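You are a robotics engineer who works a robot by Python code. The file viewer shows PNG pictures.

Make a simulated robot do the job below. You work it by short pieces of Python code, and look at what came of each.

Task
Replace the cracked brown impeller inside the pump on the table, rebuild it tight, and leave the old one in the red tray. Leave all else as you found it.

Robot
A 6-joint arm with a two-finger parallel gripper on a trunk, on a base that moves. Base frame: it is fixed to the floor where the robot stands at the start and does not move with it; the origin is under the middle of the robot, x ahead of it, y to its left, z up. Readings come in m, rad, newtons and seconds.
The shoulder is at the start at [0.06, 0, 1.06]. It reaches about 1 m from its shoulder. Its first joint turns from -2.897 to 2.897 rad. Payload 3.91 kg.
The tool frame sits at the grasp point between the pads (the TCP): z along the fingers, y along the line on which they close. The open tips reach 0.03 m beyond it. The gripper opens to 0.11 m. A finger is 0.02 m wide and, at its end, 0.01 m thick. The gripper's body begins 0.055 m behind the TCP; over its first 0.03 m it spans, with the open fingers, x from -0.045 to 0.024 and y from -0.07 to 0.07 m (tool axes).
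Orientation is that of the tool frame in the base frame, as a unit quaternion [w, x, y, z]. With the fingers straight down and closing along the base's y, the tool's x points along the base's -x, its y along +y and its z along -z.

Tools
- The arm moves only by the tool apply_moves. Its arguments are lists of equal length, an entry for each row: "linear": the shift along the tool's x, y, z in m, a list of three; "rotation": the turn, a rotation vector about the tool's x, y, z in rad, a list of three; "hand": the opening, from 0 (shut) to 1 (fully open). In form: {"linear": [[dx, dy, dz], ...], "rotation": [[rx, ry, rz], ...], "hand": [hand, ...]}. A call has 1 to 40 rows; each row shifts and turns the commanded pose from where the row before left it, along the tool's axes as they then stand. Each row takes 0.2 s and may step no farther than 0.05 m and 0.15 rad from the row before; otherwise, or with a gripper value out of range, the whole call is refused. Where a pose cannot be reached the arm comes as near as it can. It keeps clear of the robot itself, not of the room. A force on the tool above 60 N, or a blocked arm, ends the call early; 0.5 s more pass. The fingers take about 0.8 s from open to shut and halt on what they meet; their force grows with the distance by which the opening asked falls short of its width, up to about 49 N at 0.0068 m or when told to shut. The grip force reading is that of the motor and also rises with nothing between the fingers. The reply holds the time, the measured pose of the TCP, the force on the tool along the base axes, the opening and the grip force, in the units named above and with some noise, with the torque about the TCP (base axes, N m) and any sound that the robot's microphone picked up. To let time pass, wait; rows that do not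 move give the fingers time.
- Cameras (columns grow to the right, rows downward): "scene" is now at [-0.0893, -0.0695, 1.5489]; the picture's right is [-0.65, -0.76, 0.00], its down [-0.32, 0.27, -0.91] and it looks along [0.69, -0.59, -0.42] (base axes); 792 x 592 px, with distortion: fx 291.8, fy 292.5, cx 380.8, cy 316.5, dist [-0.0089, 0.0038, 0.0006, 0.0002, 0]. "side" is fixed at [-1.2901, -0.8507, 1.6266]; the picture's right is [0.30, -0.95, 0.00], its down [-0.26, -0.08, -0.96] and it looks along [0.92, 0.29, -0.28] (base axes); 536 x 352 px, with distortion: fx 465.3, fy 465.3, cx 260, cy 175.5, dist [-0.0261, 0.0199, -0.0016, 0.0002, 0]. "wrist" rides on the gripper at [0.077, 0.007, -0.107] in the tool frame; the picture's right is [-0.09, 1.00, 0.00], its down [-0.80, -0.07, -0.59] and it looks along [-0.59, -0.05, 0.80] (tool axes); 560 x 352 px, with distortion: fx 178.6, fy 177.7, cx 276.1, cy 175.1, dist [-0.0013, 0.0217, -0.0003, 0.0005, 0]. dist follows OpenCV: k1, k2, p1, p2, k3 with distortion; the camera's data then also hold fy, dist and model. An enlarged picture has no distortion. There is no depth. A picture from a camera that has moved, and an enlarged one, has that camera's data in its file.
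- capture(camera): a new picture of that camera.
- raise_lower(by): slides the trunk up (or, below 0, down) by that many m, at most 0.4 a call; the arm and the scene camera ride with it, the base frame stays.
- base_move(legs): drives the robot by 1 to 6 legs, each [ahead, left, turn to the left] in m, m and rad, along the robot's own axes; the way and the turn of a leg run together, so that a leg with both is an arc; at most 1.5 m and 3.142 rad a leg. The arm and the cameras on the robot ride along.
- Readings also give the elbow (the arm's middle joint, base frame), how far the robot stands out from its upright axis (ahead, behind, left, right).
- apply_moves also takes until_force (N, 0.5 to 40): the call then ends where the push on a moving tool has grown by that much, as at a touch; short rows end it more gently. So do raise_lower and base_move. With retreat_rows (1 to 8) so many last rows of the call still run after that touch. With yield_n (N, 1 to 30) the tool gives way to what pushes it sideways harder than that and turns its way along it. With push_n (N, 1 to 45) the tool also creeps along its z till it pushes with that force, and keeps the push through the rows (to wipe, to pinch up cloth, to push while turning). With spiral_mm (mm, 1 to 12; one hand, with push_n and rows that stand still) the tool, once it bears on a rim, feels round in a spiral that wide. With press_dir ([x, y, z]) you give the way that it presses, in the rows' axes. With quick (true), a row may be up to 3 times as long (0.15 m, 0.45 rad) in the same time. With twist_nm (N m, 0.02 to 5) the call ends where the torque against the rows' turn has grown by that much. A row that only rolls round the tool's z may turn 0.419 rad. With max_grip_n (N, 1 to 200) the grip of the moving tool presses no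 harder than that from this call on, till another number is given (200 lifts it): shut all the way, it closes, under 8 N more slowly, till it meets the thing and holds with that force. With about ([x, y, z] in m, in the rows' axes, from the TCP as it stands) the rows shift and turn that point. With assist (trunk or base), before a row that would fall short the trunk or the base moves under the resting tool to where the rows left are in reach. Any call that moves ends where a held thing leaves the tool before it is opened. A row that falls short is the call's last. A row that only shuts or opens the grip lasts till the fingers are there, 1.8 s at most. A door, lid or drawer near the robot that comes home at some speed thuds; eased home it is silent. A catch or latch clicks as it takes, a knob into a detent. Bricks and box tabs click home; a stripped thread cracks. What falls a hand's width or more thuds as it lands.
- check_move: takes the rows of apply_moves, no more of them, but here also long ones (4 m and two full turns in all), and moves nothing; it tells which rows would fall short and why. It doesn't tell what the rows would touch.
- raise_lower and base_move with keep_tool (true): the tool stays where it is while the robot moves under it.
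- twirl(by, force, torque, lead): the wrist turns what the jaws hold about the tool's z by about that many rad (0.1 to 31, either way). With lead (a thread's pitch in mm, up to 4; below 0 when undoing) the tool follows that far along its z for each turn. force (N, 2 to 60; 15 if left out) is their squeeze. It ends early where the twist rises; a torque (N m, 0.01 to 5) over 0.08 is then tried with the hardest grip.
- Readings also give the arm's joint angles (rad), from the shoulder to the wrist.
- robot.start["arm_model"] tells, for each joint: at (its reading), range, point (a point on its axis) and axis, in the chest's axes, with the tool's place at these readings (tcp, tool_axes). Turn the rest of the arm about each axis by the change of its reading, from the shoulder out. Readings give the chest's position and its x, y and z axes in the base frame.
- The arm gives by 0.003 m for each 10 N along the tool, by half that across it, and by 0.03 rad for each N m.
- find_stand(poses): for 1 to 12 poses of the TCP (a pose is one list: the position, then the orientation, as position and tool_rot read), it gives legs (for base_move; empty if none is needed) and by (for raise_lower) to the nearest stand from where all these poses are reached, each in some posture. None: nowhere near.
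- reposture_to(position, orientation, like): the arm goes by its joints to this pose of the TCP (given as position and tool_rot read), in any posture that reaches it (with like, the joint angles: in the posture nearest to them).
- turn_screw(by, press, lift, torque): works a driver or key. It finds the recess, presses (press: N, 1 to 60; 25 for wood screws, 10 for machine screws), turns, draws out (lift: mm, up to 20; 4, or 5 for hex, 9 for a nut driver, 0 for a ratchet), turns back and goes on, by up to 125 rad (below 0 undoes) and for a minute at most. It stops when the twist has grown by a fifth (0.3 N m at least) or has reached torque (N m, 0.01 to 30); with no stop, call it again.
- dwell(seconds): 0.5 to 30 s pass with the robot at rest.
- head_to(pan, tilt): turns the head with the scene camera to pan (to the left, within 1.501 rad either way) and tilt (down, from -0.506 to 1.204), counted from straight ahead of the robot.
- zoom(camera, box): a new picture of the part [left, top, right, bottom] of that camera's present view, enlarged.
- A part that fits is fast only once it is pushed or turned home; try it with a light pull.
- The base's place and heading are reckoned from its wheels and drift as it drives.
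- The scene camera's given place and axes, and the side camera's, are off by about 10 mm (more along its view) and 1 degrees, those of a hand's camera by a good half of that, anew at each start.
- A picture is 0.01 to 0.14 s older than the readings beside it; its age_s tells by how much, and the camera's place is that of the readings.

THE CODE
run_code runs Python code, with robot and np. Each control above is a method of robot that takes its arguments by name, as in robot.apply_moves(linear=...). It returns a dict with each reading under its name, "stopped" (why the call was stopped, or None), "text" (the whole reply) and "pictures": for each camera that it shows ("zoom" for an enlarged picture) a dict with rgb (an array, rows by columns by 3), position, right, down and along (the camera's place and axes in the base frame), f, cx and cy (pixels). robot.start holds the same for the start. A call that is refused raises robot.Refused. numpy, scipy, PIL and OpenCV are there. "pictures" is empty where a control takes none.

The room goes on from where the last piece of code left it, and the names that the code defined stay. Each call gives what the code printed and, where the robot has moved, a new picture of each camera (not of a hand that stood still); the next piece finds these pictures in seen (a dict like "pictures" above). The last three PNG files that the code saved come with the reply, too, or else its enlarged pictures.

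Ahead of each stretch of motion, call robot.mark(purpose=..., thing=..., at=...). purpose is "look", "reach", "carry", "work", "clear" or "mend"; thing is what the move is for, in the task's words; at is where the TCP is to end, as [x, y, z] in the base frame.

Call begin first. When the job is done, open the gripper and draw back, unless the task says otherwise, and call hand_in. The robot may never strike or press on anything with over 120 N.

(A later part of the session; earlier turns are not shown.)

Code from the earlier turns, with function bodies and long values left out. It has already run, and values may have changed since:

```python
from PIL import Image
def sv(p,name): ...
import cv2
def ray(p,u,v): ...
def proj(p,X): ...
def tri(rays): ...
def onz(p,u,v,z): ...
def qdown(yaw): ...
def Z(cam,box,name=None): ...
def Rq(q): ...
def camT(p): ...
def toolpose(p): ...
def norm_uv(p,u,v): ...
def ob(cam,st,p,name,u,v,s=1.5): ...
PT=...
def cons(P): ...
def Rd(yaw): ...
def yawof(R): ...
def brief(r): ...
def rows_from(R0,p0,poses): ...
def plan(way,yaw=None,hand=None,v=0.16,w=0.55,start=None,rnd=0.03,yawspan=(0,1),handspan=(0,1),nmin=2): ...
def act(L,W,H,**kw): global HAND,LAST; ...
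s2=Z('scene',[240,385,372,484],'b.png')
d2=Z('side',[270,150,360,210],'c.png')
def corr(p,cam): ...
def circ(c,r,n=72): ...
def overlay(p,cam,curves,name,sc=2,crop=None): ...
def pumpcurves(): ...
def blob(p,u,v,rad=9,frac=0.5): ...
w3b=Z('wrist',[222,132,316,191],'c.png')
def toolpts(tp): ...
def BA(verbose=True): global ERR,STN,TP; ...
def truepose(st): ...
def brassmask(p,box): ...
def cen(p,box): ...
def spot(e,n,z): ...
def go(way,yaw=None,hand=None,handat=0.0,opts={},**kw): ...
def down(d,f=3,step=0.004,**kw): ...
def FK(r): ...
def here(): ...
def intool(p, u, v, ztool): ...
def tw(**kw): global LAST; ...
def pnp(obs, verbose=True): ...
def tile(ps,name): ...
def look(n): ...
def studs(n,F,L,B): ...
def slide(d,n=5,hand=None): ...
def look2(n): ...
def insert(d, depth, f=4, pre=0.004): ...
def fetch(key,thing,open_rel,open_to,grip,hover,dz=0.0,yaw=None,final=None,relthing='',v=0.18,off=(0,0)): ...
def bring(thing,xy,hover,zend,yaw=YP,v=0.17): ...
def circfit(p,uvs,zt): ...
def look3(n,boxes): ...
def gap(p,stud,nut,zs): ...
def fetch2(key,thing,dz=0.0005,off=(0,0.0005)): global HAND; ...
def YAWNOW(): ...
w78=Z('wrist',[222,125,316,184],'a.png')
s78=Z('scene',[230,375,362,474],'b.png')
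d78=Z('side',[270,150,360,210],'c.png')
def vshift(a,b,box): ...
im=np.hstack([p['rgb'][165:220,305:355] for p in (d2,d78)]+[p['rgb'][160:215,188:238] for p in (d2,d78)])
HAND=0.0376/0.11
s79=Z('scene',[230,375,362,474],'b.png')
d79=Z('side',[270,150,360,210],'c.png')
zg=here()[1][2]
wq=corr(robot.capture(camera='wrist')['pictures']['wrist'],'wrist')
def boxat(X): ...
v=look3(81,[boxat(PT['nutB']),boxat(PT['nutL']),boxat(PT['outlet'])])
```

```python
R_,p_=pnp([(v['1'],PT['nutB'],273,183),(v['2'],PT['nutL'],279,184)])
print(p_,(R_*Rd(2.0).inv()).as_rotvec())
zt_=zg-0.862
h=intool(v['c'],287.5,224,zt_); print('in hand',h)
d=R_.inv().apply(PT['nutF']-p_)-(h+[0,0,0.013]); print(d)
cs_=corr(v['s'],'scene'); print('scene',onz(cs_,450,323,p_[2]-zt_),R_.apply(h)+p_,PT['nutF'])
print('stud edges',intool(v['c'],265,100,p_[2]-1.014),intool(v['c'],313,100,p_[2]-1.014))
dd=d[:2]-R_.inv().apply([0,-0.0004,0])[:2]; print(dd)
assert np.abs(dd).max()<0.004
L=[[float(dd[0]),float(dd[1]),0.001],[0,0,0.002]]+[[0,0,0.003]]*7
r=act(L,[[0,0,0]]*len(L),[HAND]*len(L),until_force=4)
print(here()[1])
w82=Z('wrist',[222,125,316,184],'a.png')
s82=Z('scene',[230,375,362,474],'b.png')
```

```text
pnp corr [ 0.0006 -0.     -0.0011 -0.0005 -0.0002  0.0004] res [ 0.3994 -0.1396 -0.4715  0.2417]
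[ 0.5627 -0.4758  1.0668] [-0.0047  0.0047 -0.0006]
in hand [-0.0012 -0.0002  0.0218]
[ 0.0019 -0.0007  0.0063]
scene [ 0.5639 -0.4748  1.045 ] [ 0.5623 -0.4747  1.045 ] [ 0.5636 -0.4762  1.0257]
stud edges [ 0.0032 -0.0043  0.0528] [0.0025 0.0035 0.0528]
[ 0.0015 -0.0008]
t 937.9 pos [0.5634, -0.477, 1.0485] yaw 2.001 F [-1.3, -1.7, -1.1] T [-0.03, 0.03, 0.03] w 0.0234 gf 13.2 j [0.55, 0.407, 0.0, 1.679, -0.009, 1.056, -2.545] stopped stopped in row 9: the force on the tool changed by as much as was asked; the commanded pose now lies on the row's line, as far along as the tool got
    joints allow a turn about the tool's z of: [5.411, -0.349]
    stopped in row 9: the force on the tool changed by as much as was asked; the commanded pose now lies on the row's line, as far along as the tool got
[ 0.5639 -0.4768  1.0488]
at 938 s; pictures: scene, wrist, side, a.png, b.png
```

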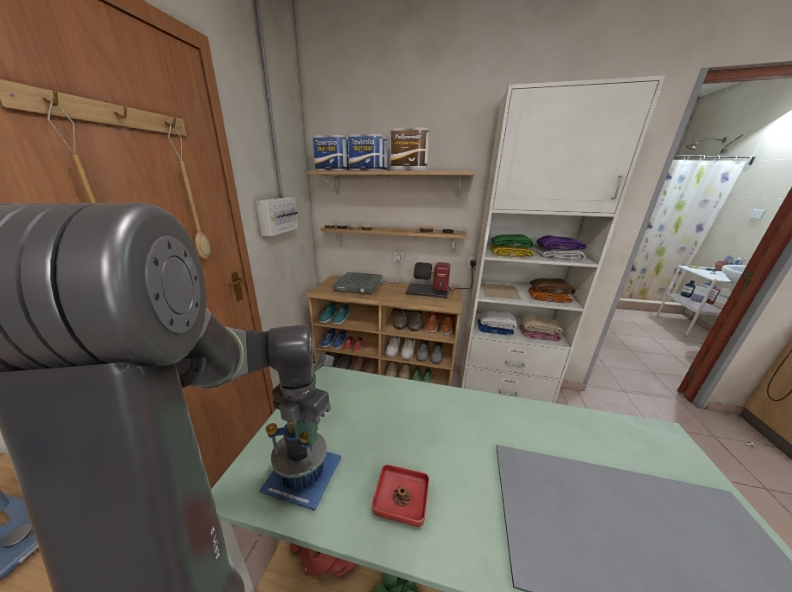

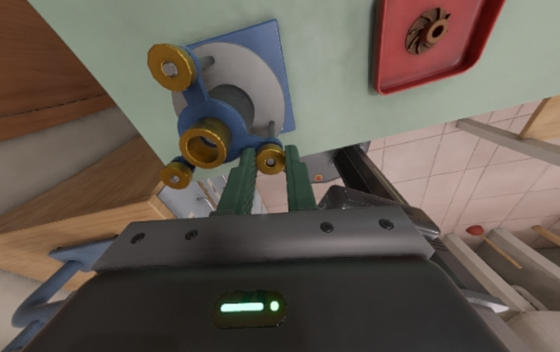

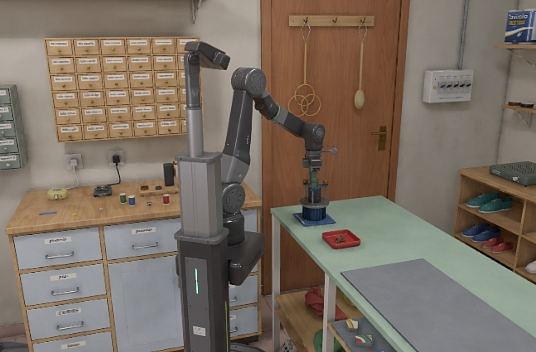

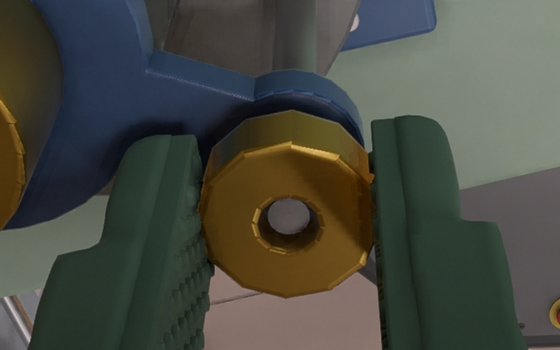

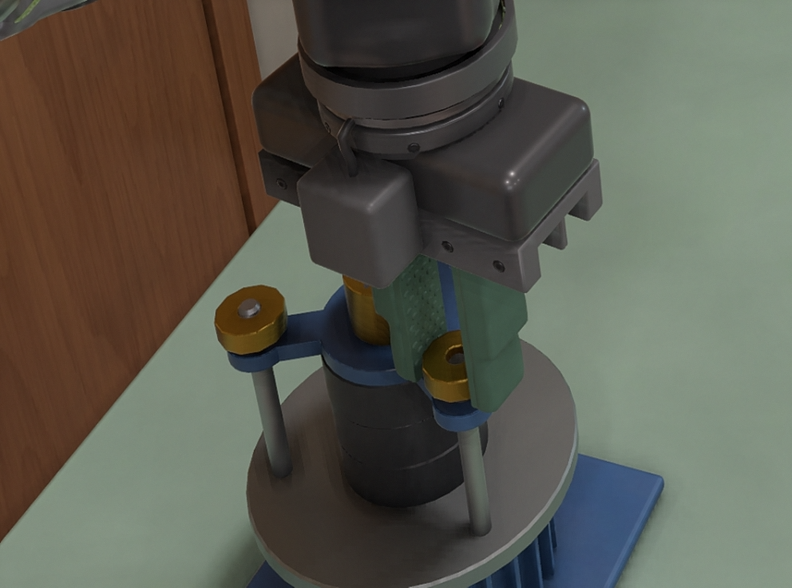

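```python
robot.mark(purpose='work',thing='front thumb nut of the pump',at=[*PT['nutF'][:2],1.044])
r=tw(by=24,force=15,lead=1.25)
rolledF=r['fingers rolled']
z_=here()[1][2]; print(z_)
w83=Z('wrist',[222,125,316,184],'a.png')
s83=Z('scene',[230,375,362,474],'b.png')
d83=Z('side',[270,150,360,210],'c.png')
```

```text
t 1000.0 pos [0.562, -0.4772, 1.0464] yaw -3.080 F [-0.7, 0.5, -0.7] T [0.03, 0.02, 0.05] w 0.0378 gf 0.1 j [0.557, 0.414, 0.0, 1.681, 0.0, 1.052, 2.524] stopped None
    mean force: [0.37, 0.17, -0.03]
    fingers rolled: 20.769
    strokes: 7
1.046362133004668
at 1000 s; pictures: scene, wrist, side, a.png, b.png, c.png
```

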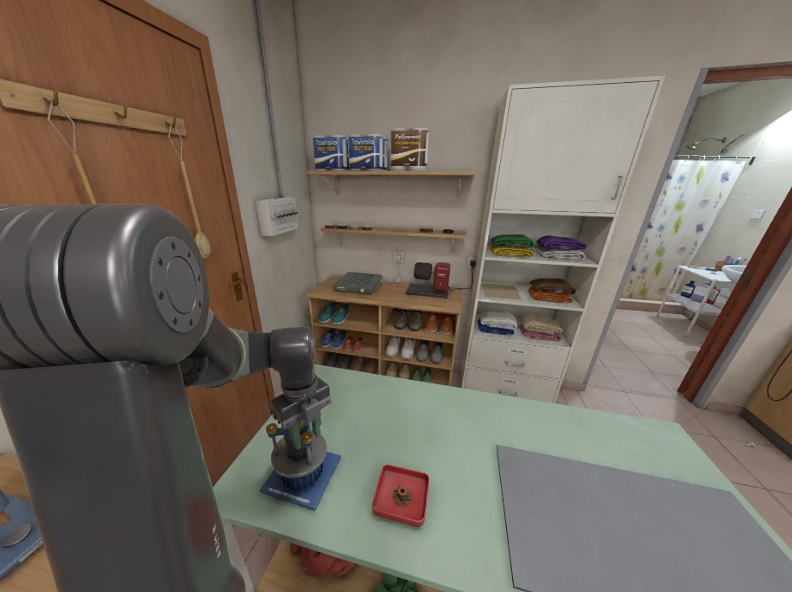

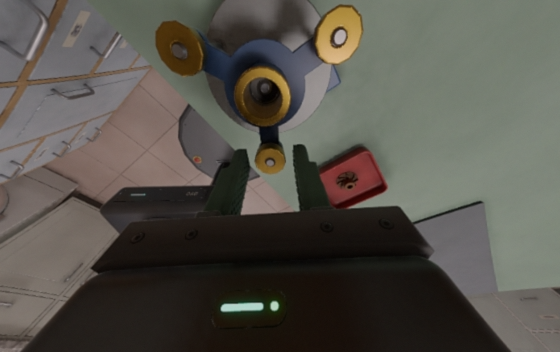

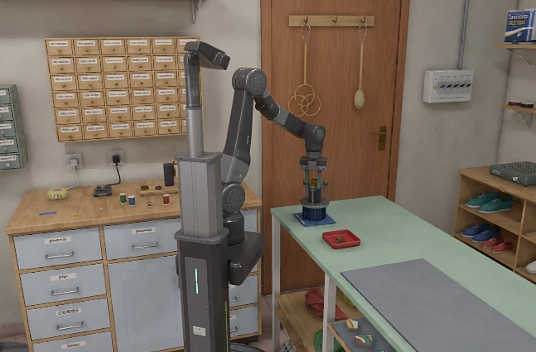

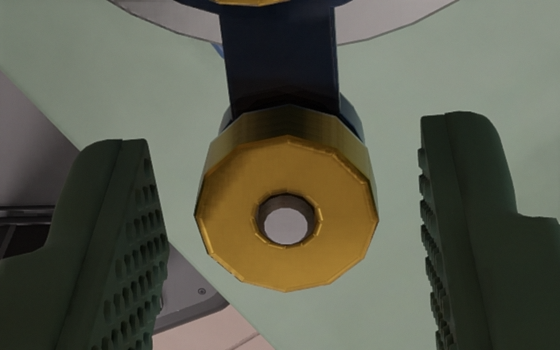

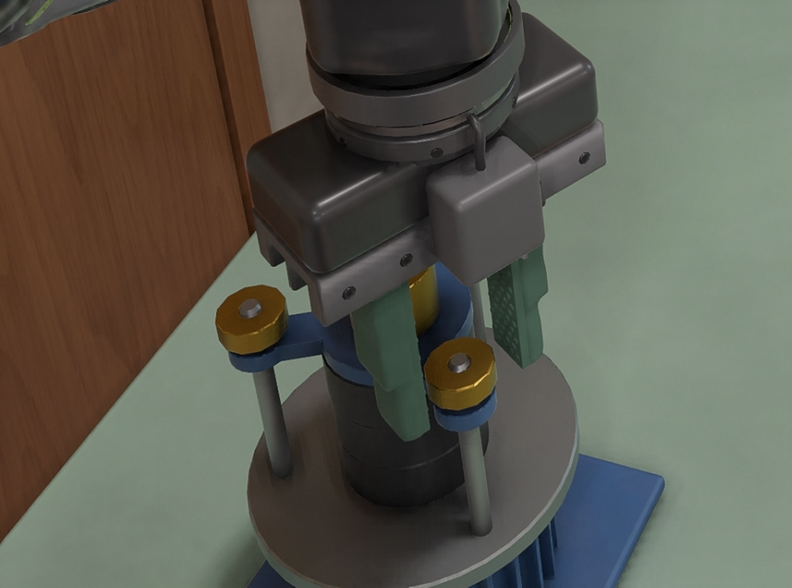

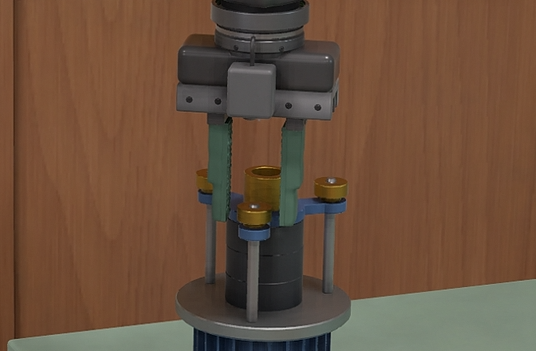

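```python
HAND=0.0378/0.11
r=act([[0,0,0.0018]],[[0,0,0]],[HAND])
r=tw(by=8,force=15,lead=1.25,torque=0.5)
print(r['text'])
w84=Z('wrist',[222,125,316,184],'a.png')
s84=Z('scene',[230,375,362,474],'b.png')
d84=Z('side',[270,150,360,210],'c.png')
```

```text
t 1000.6 pos [0.563, -0.478, 1.042] yaw -3.080 F [0.3, 0.2, -0.4] T [0.01, 0.06, -0.03] w 0.0378 gf 0.1 j [0.555, 0.417, 0.0, 1.684, 0.0, 1.045, 2.525] stopped None
    joints allow a turn about the tool's z of: [0.349, -5.411]
t 1037.8 pos [0.5631, -0.4785, 1.0416] yaw -1.661 F [0.3, -0.6, -0.2] T [-0.01, 0.05, -0.02] w 0.0366 gf 0.2 j [0.555, 0.419, 0.0, 1.682, -0.002, 1.045, 1.108] stopped None
    mean force: [0.14, 0.12, -0.37]
    fingers rolled: 7.994
    strokes: 4
time_s: 1037.8
position: [0.5631, -0.4785, 1.0416]
tool_rot: [-0.002, 0.738, 0.674, -0.001]
ft_force: [0.3, -0.6, -0.2]
mean force: [0.14, 0.12, -0.37]
wrist_torque: [-0.01, 0.05, -0.02]
grip_width: 0.0366
grasp_force: 0.2
joint angles: [0.555, 0.419, 0.0, 1.682, -0.002, 1.045, 1.108]
elbow: [0.3541, -0.2712, 1.4742]
trunk travel left (down, up): [-0.475, 0.065]
robot x, y, heading: [0.1858, -0.203, -0.001]
stands out: [0.469, 0.28, 0.28, 0.324]
chest position: [0.1866, -0.2043, 1.0604]
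chest axes: [[1.0, 0.0007, -0.0006], [-0.0007, 1.0, 0.0008], [0.0006, -0.0008, 1.0]]
head pan, tilt: [-0.712, 0.429]
fingers rolled: 7.994
strokes: 4
at 1038 s; pictures: scene, wrist, side, a.png, b.png, c.png
```

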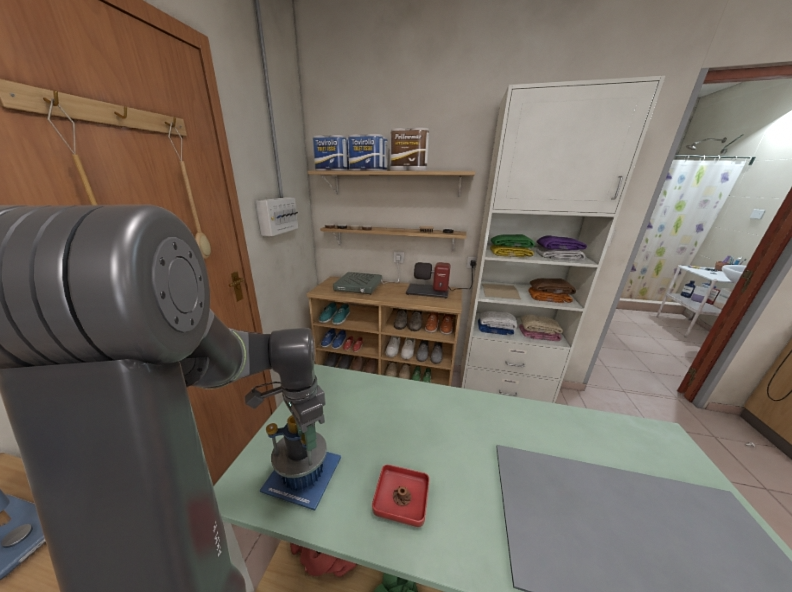

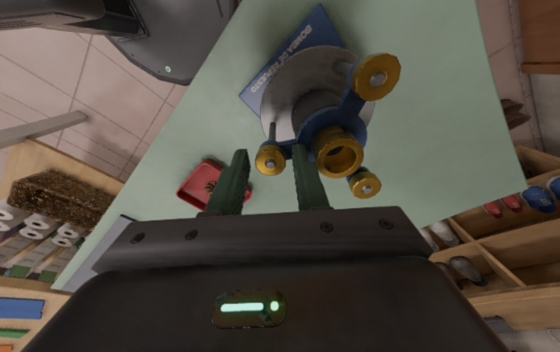

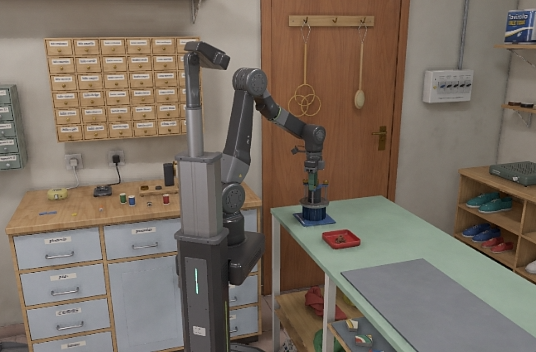

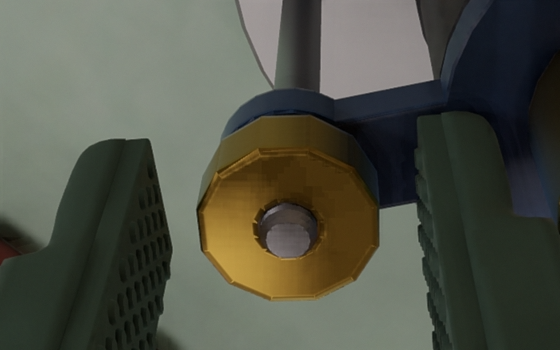

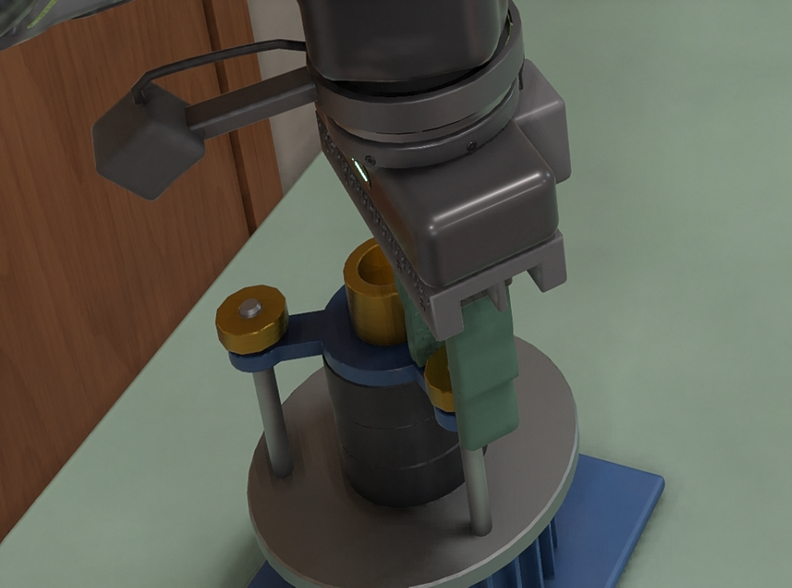

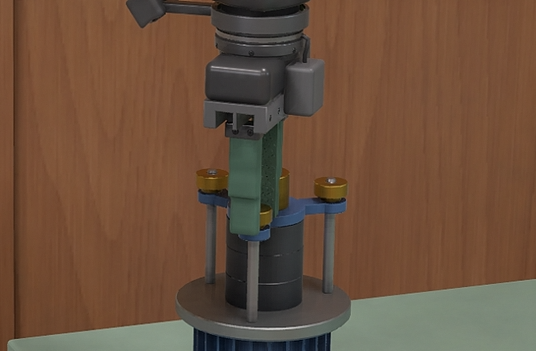

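```python
print('84',gap(w84,(287,241),(289,226),0.0165),'orig F',gap(w3b,(286,198),(287,186),0.018))
ims=[d2,d79,d83,d84]
im=np.vstack([np.hstack([p['rgb'][155:250,188:355] for p in ims[i:i+2]]) for i in(0,2)]); Image.fromarray(cv2.resize(im.astype('uint8'),None,fx=5,fy=5,interpolation=cv2.INTER_CUBIC)).save('a.png')
w84b=Z('wrist',[235,40,415,205],'b.png')
im=np.hstack([p['rgb'][225:510,205:505] for p in (s79,s84)]).astype(float); im=255*(im/255)**0.7; Image.fromarray(cv2.resize(im.astype('uint8'),None,fx=2.7,fy=2.7,interpolation=cv2.INTER_CUBIC)).save('c.png')
```

```text
84 (np.float64(0.003799999999999998), np.float64(0.00017163613901247026)) orig F (np.float64(0.003100000000000002), np.float64(5.6516068011732706e-05))
at 1038 s; pictures: a.png, b.png, c.png
```

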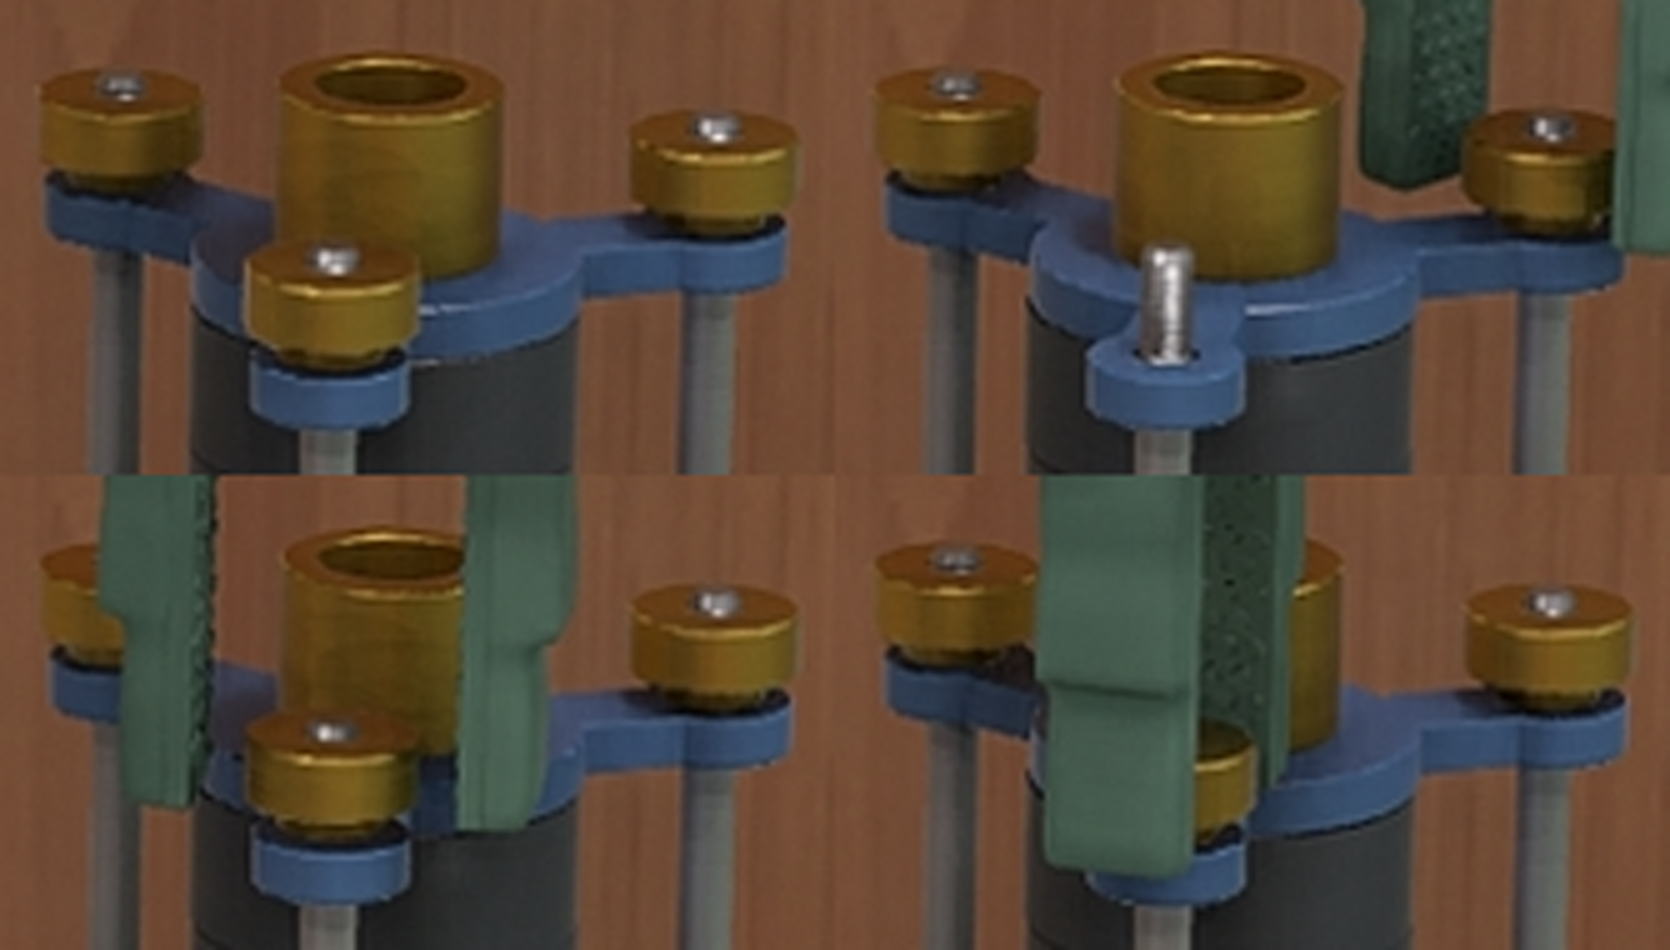

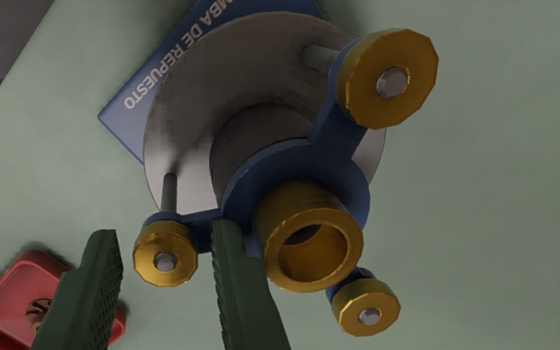

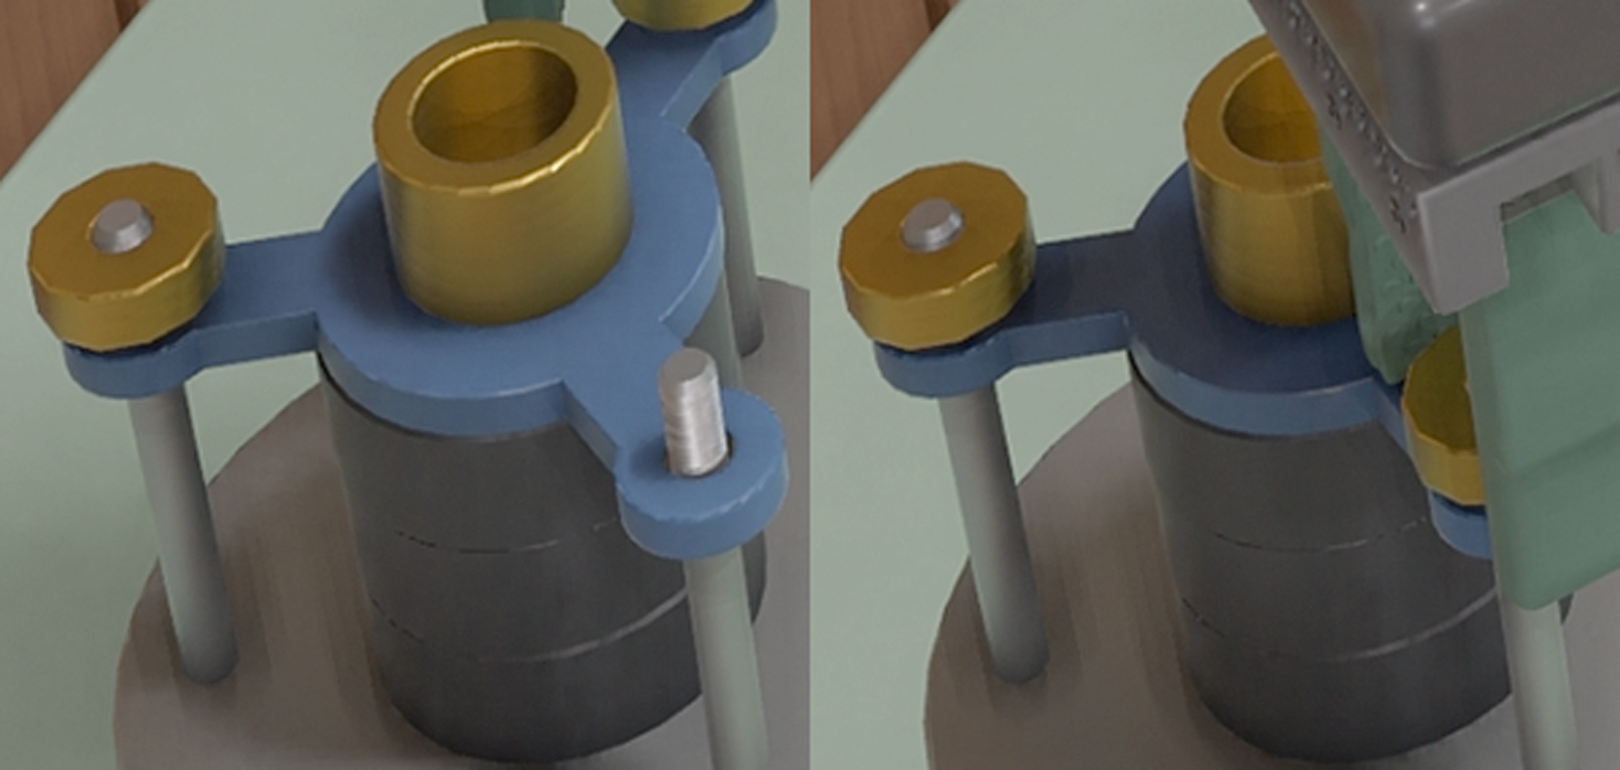

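```python
r=act([[0,0,0]],[[0,0,0]],[0.0],max_grip_n=200)
r=act([[0,0,0.00001]]*8,[[0,0,0.05]]*8,[0.0]*8,twist_nm=0.6)
w85=Z('wrist',[222,125,316,184],'a.png')
s85=Z('scene',[230,375,362,474],'b.png')
```

```text
t 1038.6 pos [0.5631, -0.4778, 1.0417] yaw -1.663 F [-0.2, 0.1, 0.0] T [-0.04, -0.01, -0.05] w 0.0238 gf 49.1 j [0.553, 0.421, 0.0, 1.682, -0.002, 1.045, 1.11] stopped None
    mean force: [-0.37, -0.32, 0.19]
    joints allow a turn about the tool's z of: [1.92, -4.014]
t 1041.3 pos [0.5654, -0.4772, 1.0418] yaw -2.050 F [0.1, 1.1, -0.1] T [-0.05, 0.0, 0.4] w 0.0231 gf 49.3 j [0.559, 0.417, 0.0, 1.684, 0.005, 1.04, 1.489] stopped None
    joints allow a turn about the tool's z of: [1.396, -4.363]
at 1041 s; pictures: scene, wrist, side, a.png, b.png
```

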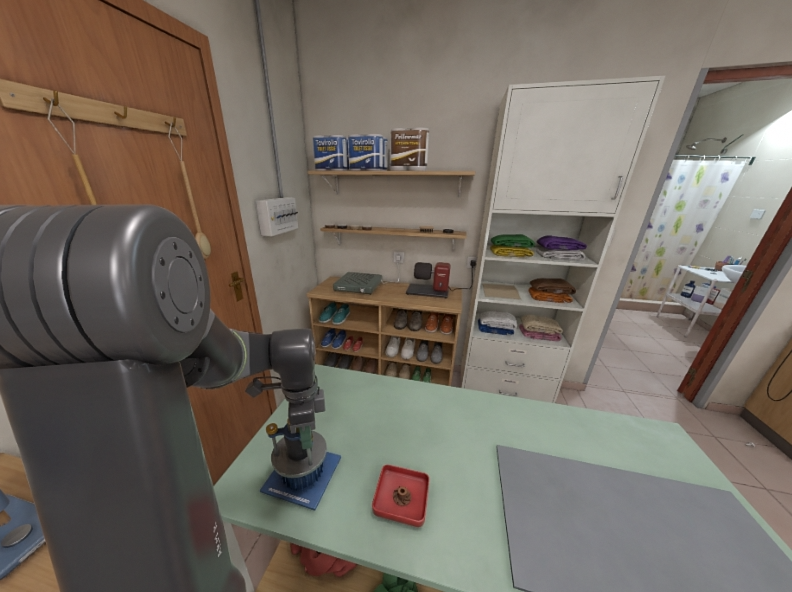

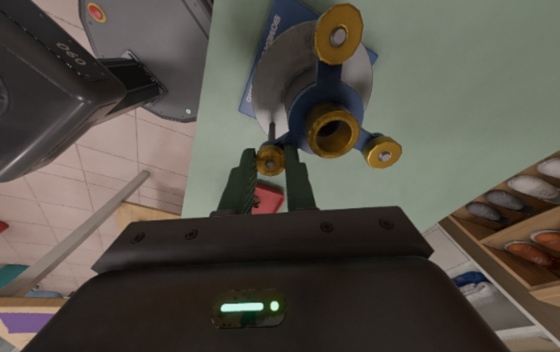

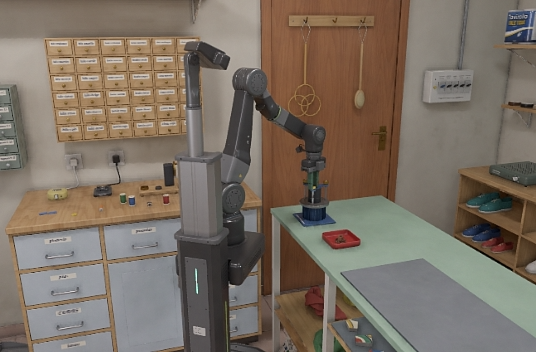

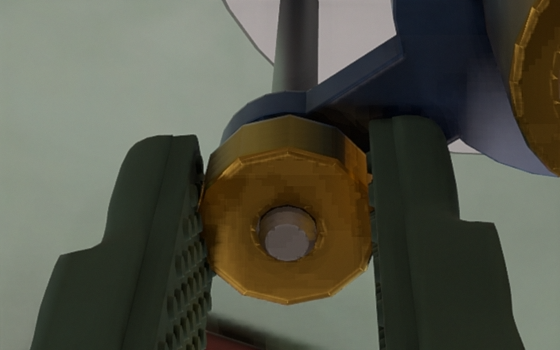

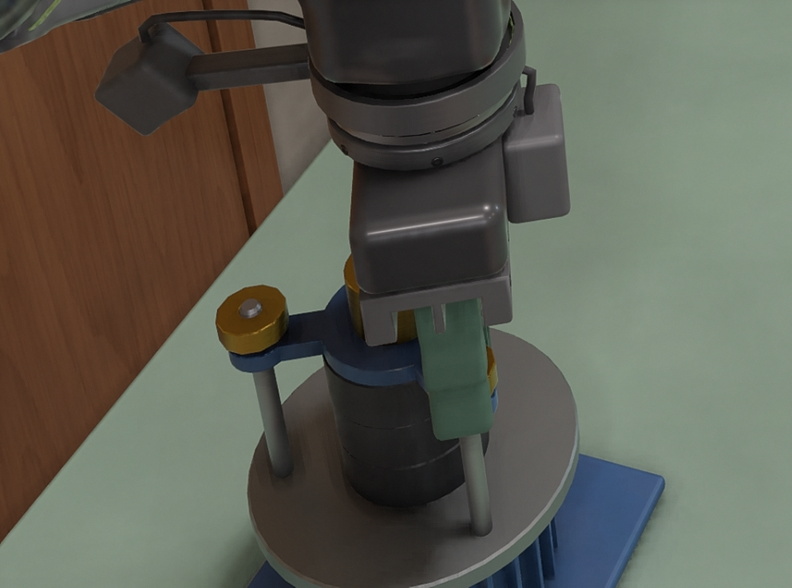

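```python
def nutangle(p,zt,c_uv):
    # 12-fold phase of the brass outline on the near-side half, in the world frame
    Rt,pt=toolpose(p); c=intool(p,*c_uv,zt); q=corr(p,'wrist')
    img=np.asarray(p['rgb']).astype(np.float32); s=(img[...,0]-img[...,2])/(img.sum(2)+1)
    ang=np.radians(np.arange(125,236,1.0)); rs=np.arange(0.0095,0.0145,0.00004); out=[]
    for a in ang:
        X=pt+Rt.apply(c+np.stack([rs*np.cos(a),rs*np.sin(a),0*rs],1)); uv=proj(q,X).astype(np.float32)
        pr=cv2.remap(s,uv[None,:,0],uv[None,:,1],cv2.INTER_LINEAR)[0]; thr=(np.median(pr[:20])+np.median(pr[-15:]))/2
        out.append(rs[min(len(rs)-1,np.sum(pr>thr))])
    out=np.array(out); A_=np.stack([np.ones_like(ang),np.cos(ang),np.sin(ang),np.cos(12*ang),np.sin(12*ang)],1)
    s_=np.linalg.lstsq(A_,out,rcond=None)[0]; ph=np.degrees(np.arctan2(s_[4],s_[3]))/12
    vdir=Rt.apply([np.cos(np.radians(ph)),np.sin(np.radians(ph)),0])
    return dict(tool=round(ph,1),world=round(np.degrees(np.arctan2(vdir[1],vdir[0]))%30,1),amp=round(np.hypot(s_[3],s_[4])*1e3,2),r=round(s_[0]*1e3,2))
print('orig',nutangle(w3b,0.021,(287,186)))
print('83',nutangle(w83,0.0225,(287,219)))
print('84',nutangle(w84,0.020,(289,226)))
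print('85',nutangle(w85,0.020,(287,229)))
im=np.hstack([p['rgb'][100:320,180:400] for p in (w84,w85)]).astype(float); im=255*(im/255)**0.7; Image.fromarray(cv2.resize(im.astype('uint8'),None,fx=3,fy=3,interpolation=cv2.INTER_CUBIC)).save('a.png')
```

```text
orig {'tool': np.float64(-3.1), 'world': np.float64(3.2), 'amp': np.float64(0.18), 'r': np.float64(12.38)}
83 {'tool': np.float64(6.9), 'world': np.float64(26.6), 'amp': np.float64(0.18), 'r': np.float64(12.68)}
84 {'tool': np.float64(-11.8), 'world': np.float64(6.6), 'amp': np.float64(0.18), 'r': np.float64(12.71)}
85 {'tool': np.float64(6.3), 'world': np.float64(26.3), 'amp': np.float64(0.18), 'r': np.float64(12.43)}
at 1041 s; pictures: a.png
```

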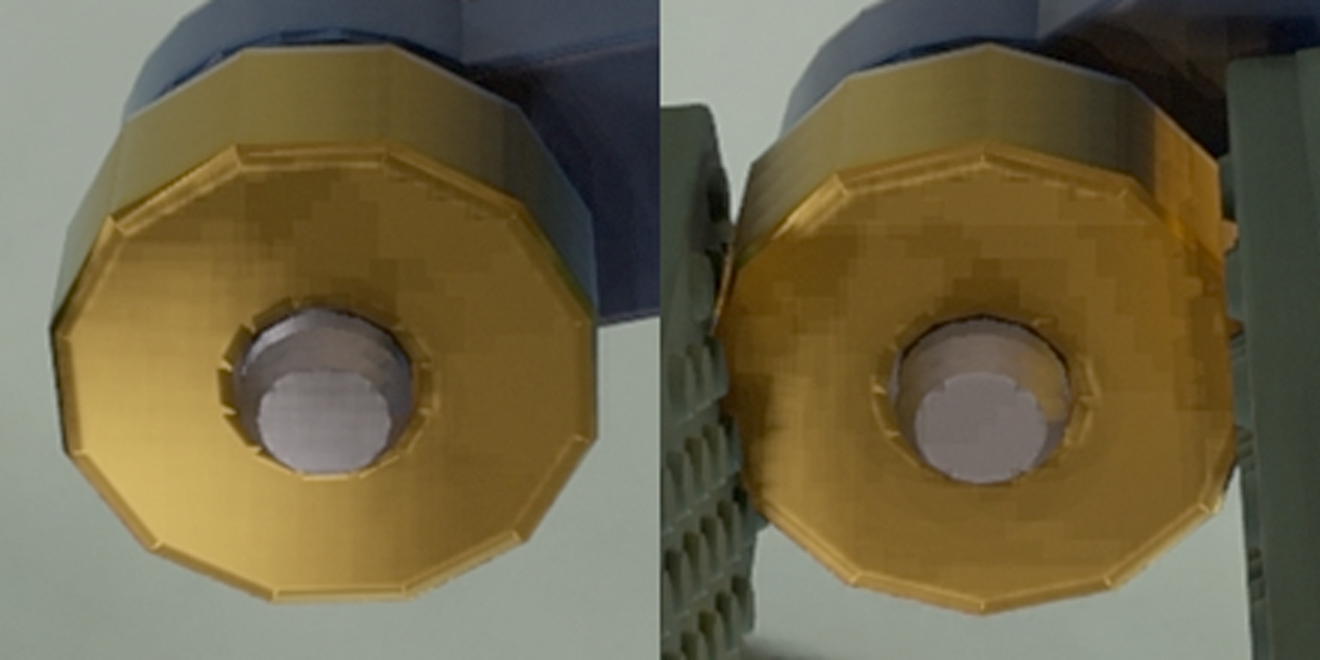

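```python
R_,p_=here()
robot.mark(purpose='clear',thing='front thumb nut of the pump',at=[p_[0],p_[1],1.085])
r=act([[0,0,0]],[[0,0,0]],[0.038/0.11])
b=PT['nutB']
robot.mark(purpose='reach',thing='back thumb nut of the pump',at=[b[0],b[1],1.0435])
r=go([[p_[0],p_[1],1.092],[b[0],b[1],1.092],[b[0],b[1],1.066]],yaw=-0.491,yawspan=(0.18,0.85),v=0.1,w=0.72,rnd=0.02)
R_,p_=here(); print(p_)
w86=Z('wrist',[222,125,316,184],'a.png')
s86=Z('scene',[230,375,362,474],'b.png')
d86=Z('side',[270,150,360,210],'c.png')
```

```text
t 1042.0 pos [0.5646, -0.478, 1.0425] yaw -2.057 F [-0.1, 0.1, 0.4] T [-0.04, 0.0, -0.02] w 0.0382 gf 0.0 j [0.559, 0.417, 0.0, 1.684, 0.005, 1.042, 1.496] stopped None
    mean force: [0.17, 0.3, -0.82]
    joints allow a turn about the tool's z of: [1.396, -4.363]
t 1046.8 pos [0.6431, -0.5189, 1.065] yaw -0.497 F [-0.1, -0.1, 0.6] T [-0.02, -0.01, 0.02] w 0.0382 gf 0.0 j [0.543, 0.56, 0.0, 1.389, 0.0, 1.19, -0.045] stopped None
    joints allow a turn about the tool's z of: [2.967, -2.967]
[ 0.6435 -0.5191  1.0652]
at 1047 s; pictures: scene, wrist, side, a.png, b.png, c.png
```

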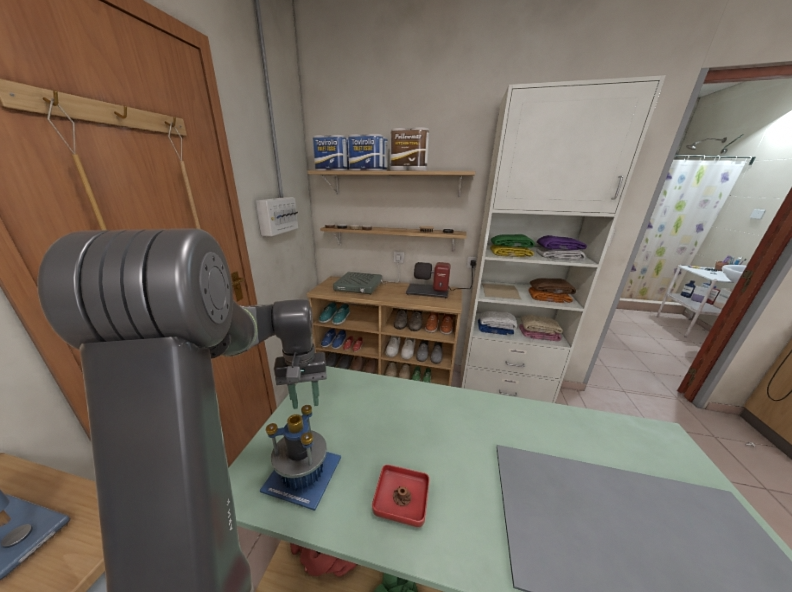

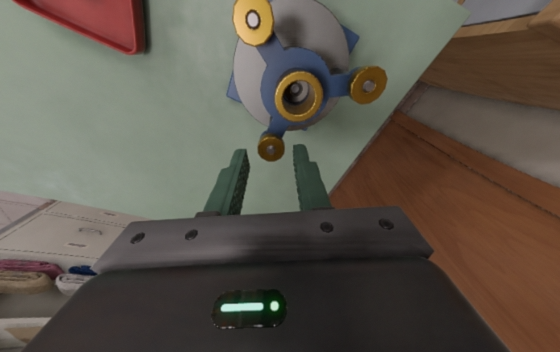

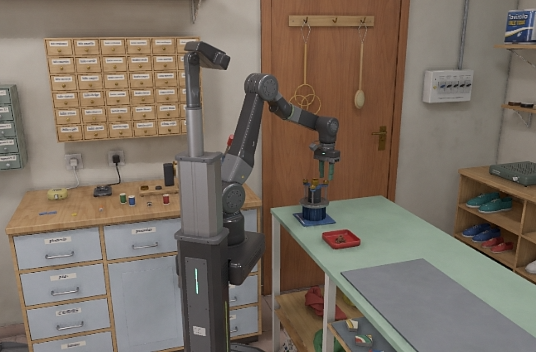

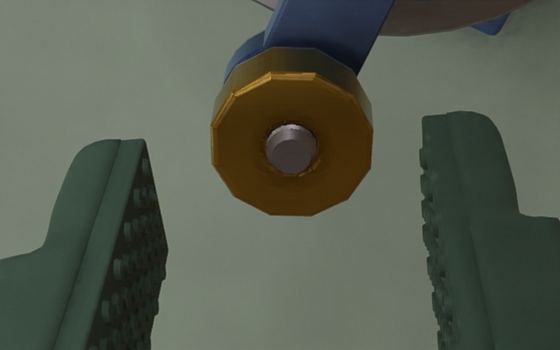

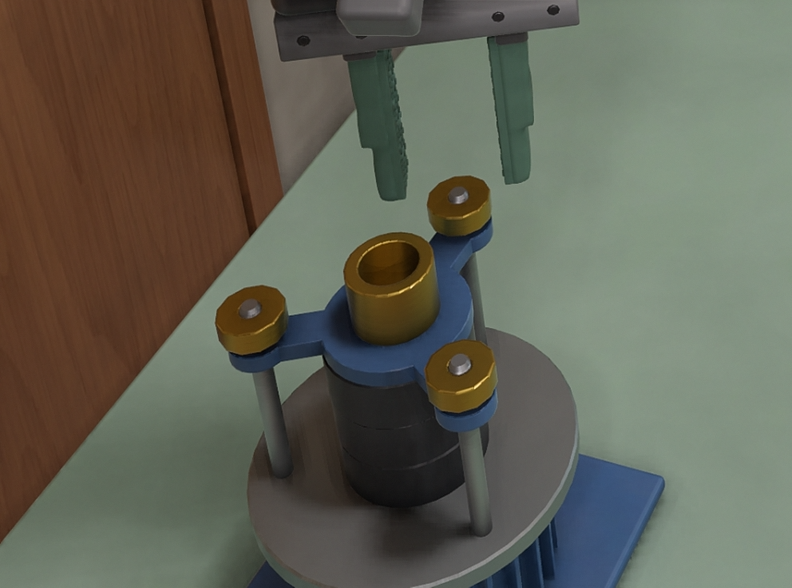

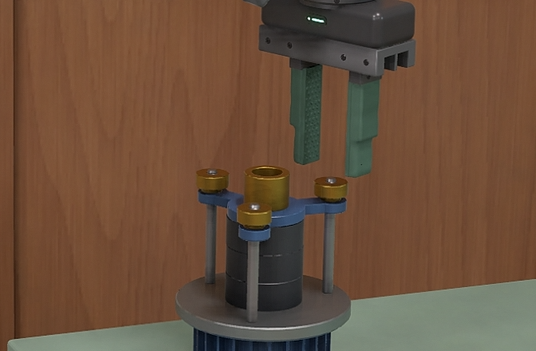

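```python
print('side px F,B,L (up is +)',vshift(d2,d86,(234,207,275,230)),vshift(d2,d86,(310,170,352,204)),vshift(d2,d86,(192,162,232,196)))
print(nutangle(w86,p_[2]-1.0225,(291,144)))
d=intool(w86,291,153,p_[2]-1.0255)-np.array([-0.0006,0,0.0175]); print(d)
r=slide(d,n=4)
w87=Z('wrist',[222,125,316,184],'c.png')
robot.mark(purpose='work',thing='back thumb nut of the pump',at=[b[0],b[1],1.043])
r=act([[0,0,0]],[[0,0,0]],[0.0],max_grip_n=200)
n=22
r=act([[0,0,0.00002]]*n,[[0,0,0.12]]*n,[0.0]*n,twist_nm=0.36)
w88=Z('wrist',[222,125,316,184],'a.png')
s88=Z('scene',[230,375,362,474],'b.png')
```

```text
side px F,B,L (up is +) 0.07461426010050687 0.08063379810074878 0.4443831586688738
{'tool': np.float64(-8.6), 'world': np.float64(10.1), 'amp': np.float64(0.17), 'r': np.float64(12.59)}
[ 0.0009 -0.      0.0222]
t 1048.1 pos [0.6433, -0.52, 1.0426] yaw -0.497 F [0.5, -0.4, -0.7] T [0.02, 0.01, -0.01] w 0.0382 gf 0.0 j [0.541, 0.588, 0.0, 1.419, 0.0, 1.134, -0.045] stopped None
    joints allow a turn about the tool's z of: [2.967, -2.967]
t 1048.8 pos [0.6425, -0.5183, 1.0431] yaw -0.497 F [-0.1, 0.5, 0.3] T [-0.06, 0.0, 0.03] w 0.0231 gf 48.5 j [0.543, 0.586, 0.0, 1.421, 0.0, 1.136, -0.045] stopped None
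    mean force: [-0.3, 0.08, -0.15]
    joints allow a turn about the tool's z of: [2.967, -2.967]
t 1052.1 pos [0.643, -0.5182, 1.043] yaw -1.165 F [-1.1, 1.4, -0.6] T [0.09, -0.06, -0.2] w 0.0231 gf 49.3 j [0.543, 0.588, 0.0, 1.417, 0.002, 1.14, 0.621] stopped stopped in row 7: the torque grew by the amount asked; the commanded pose is now the measured one
    joints allow a turn about the tool's z of: [2.269, -3.491]
    stopped in row 7: the torque grew by the amount asked; the commanded pose is now the measured one
at 1052 s; pictures: scene, wrist, side, c.png, a.png, b.png
```

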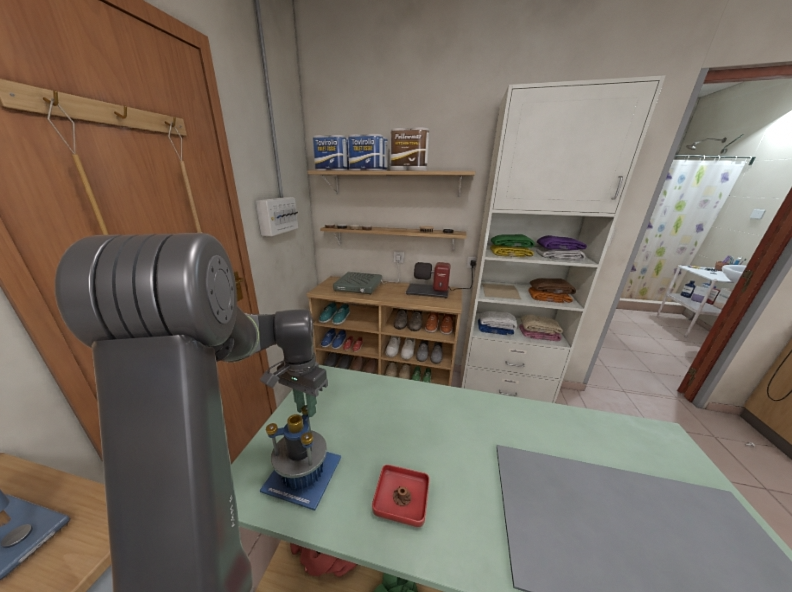

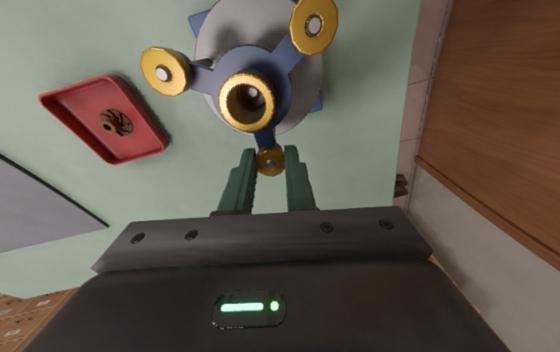

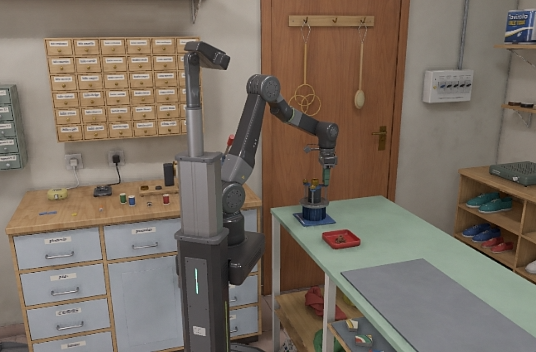

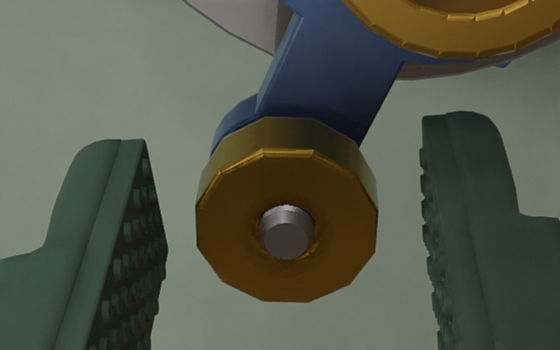

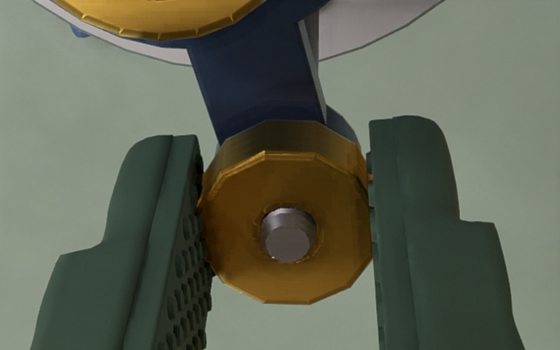

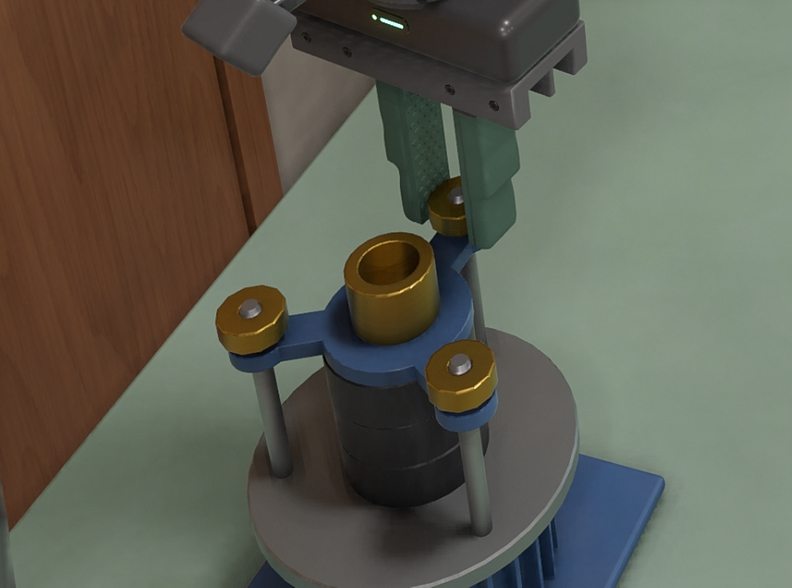

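```python
print(nutangle(w87,0.0205,(287,227)),nutangle(w88,0.0205,(287,229)))
n=6
r=act([[0,0,0.00001]]*n,[[0,0,0.04]]*n,[0.0]*n,twist_nm=0.75)
w89=Z('wrist',[222,125,316,184],'a.png')
print(nutangle(w89,0.0205,(287,229)))
```

```text
{'tool': np.float64(-7.9), 'world': np.float64(9.5), 'amp': np.float64(0.17), 'r': np.float64(12.65)} {'tool': np.float64(-8.4), 'world': np.float64(1.7), 'amp': np.float64(0.16), 'r': np.float64(12.34)}
t 1054.6 pos [0.6439, -0.5193, 1.0409] yaw -1.387 F [1.2, -2.0, 0.7] T [0.07, -0.08, 0.47] w 0.0231 gf 48.9 j [0.541, 0.586, 0.0, 1.421, -0.002, 1.134, 0.846] stopped None
    joints allow a turn about the tool's z of: [2.094, -3.84]
{'tool': np.float64(-9.9), 'world': np.float64(20.5), 'amp': np.float64(0.18), 'r': np.float64(12.61)}
at 1055 s; pictures: scene, wrist, side, a.png
```

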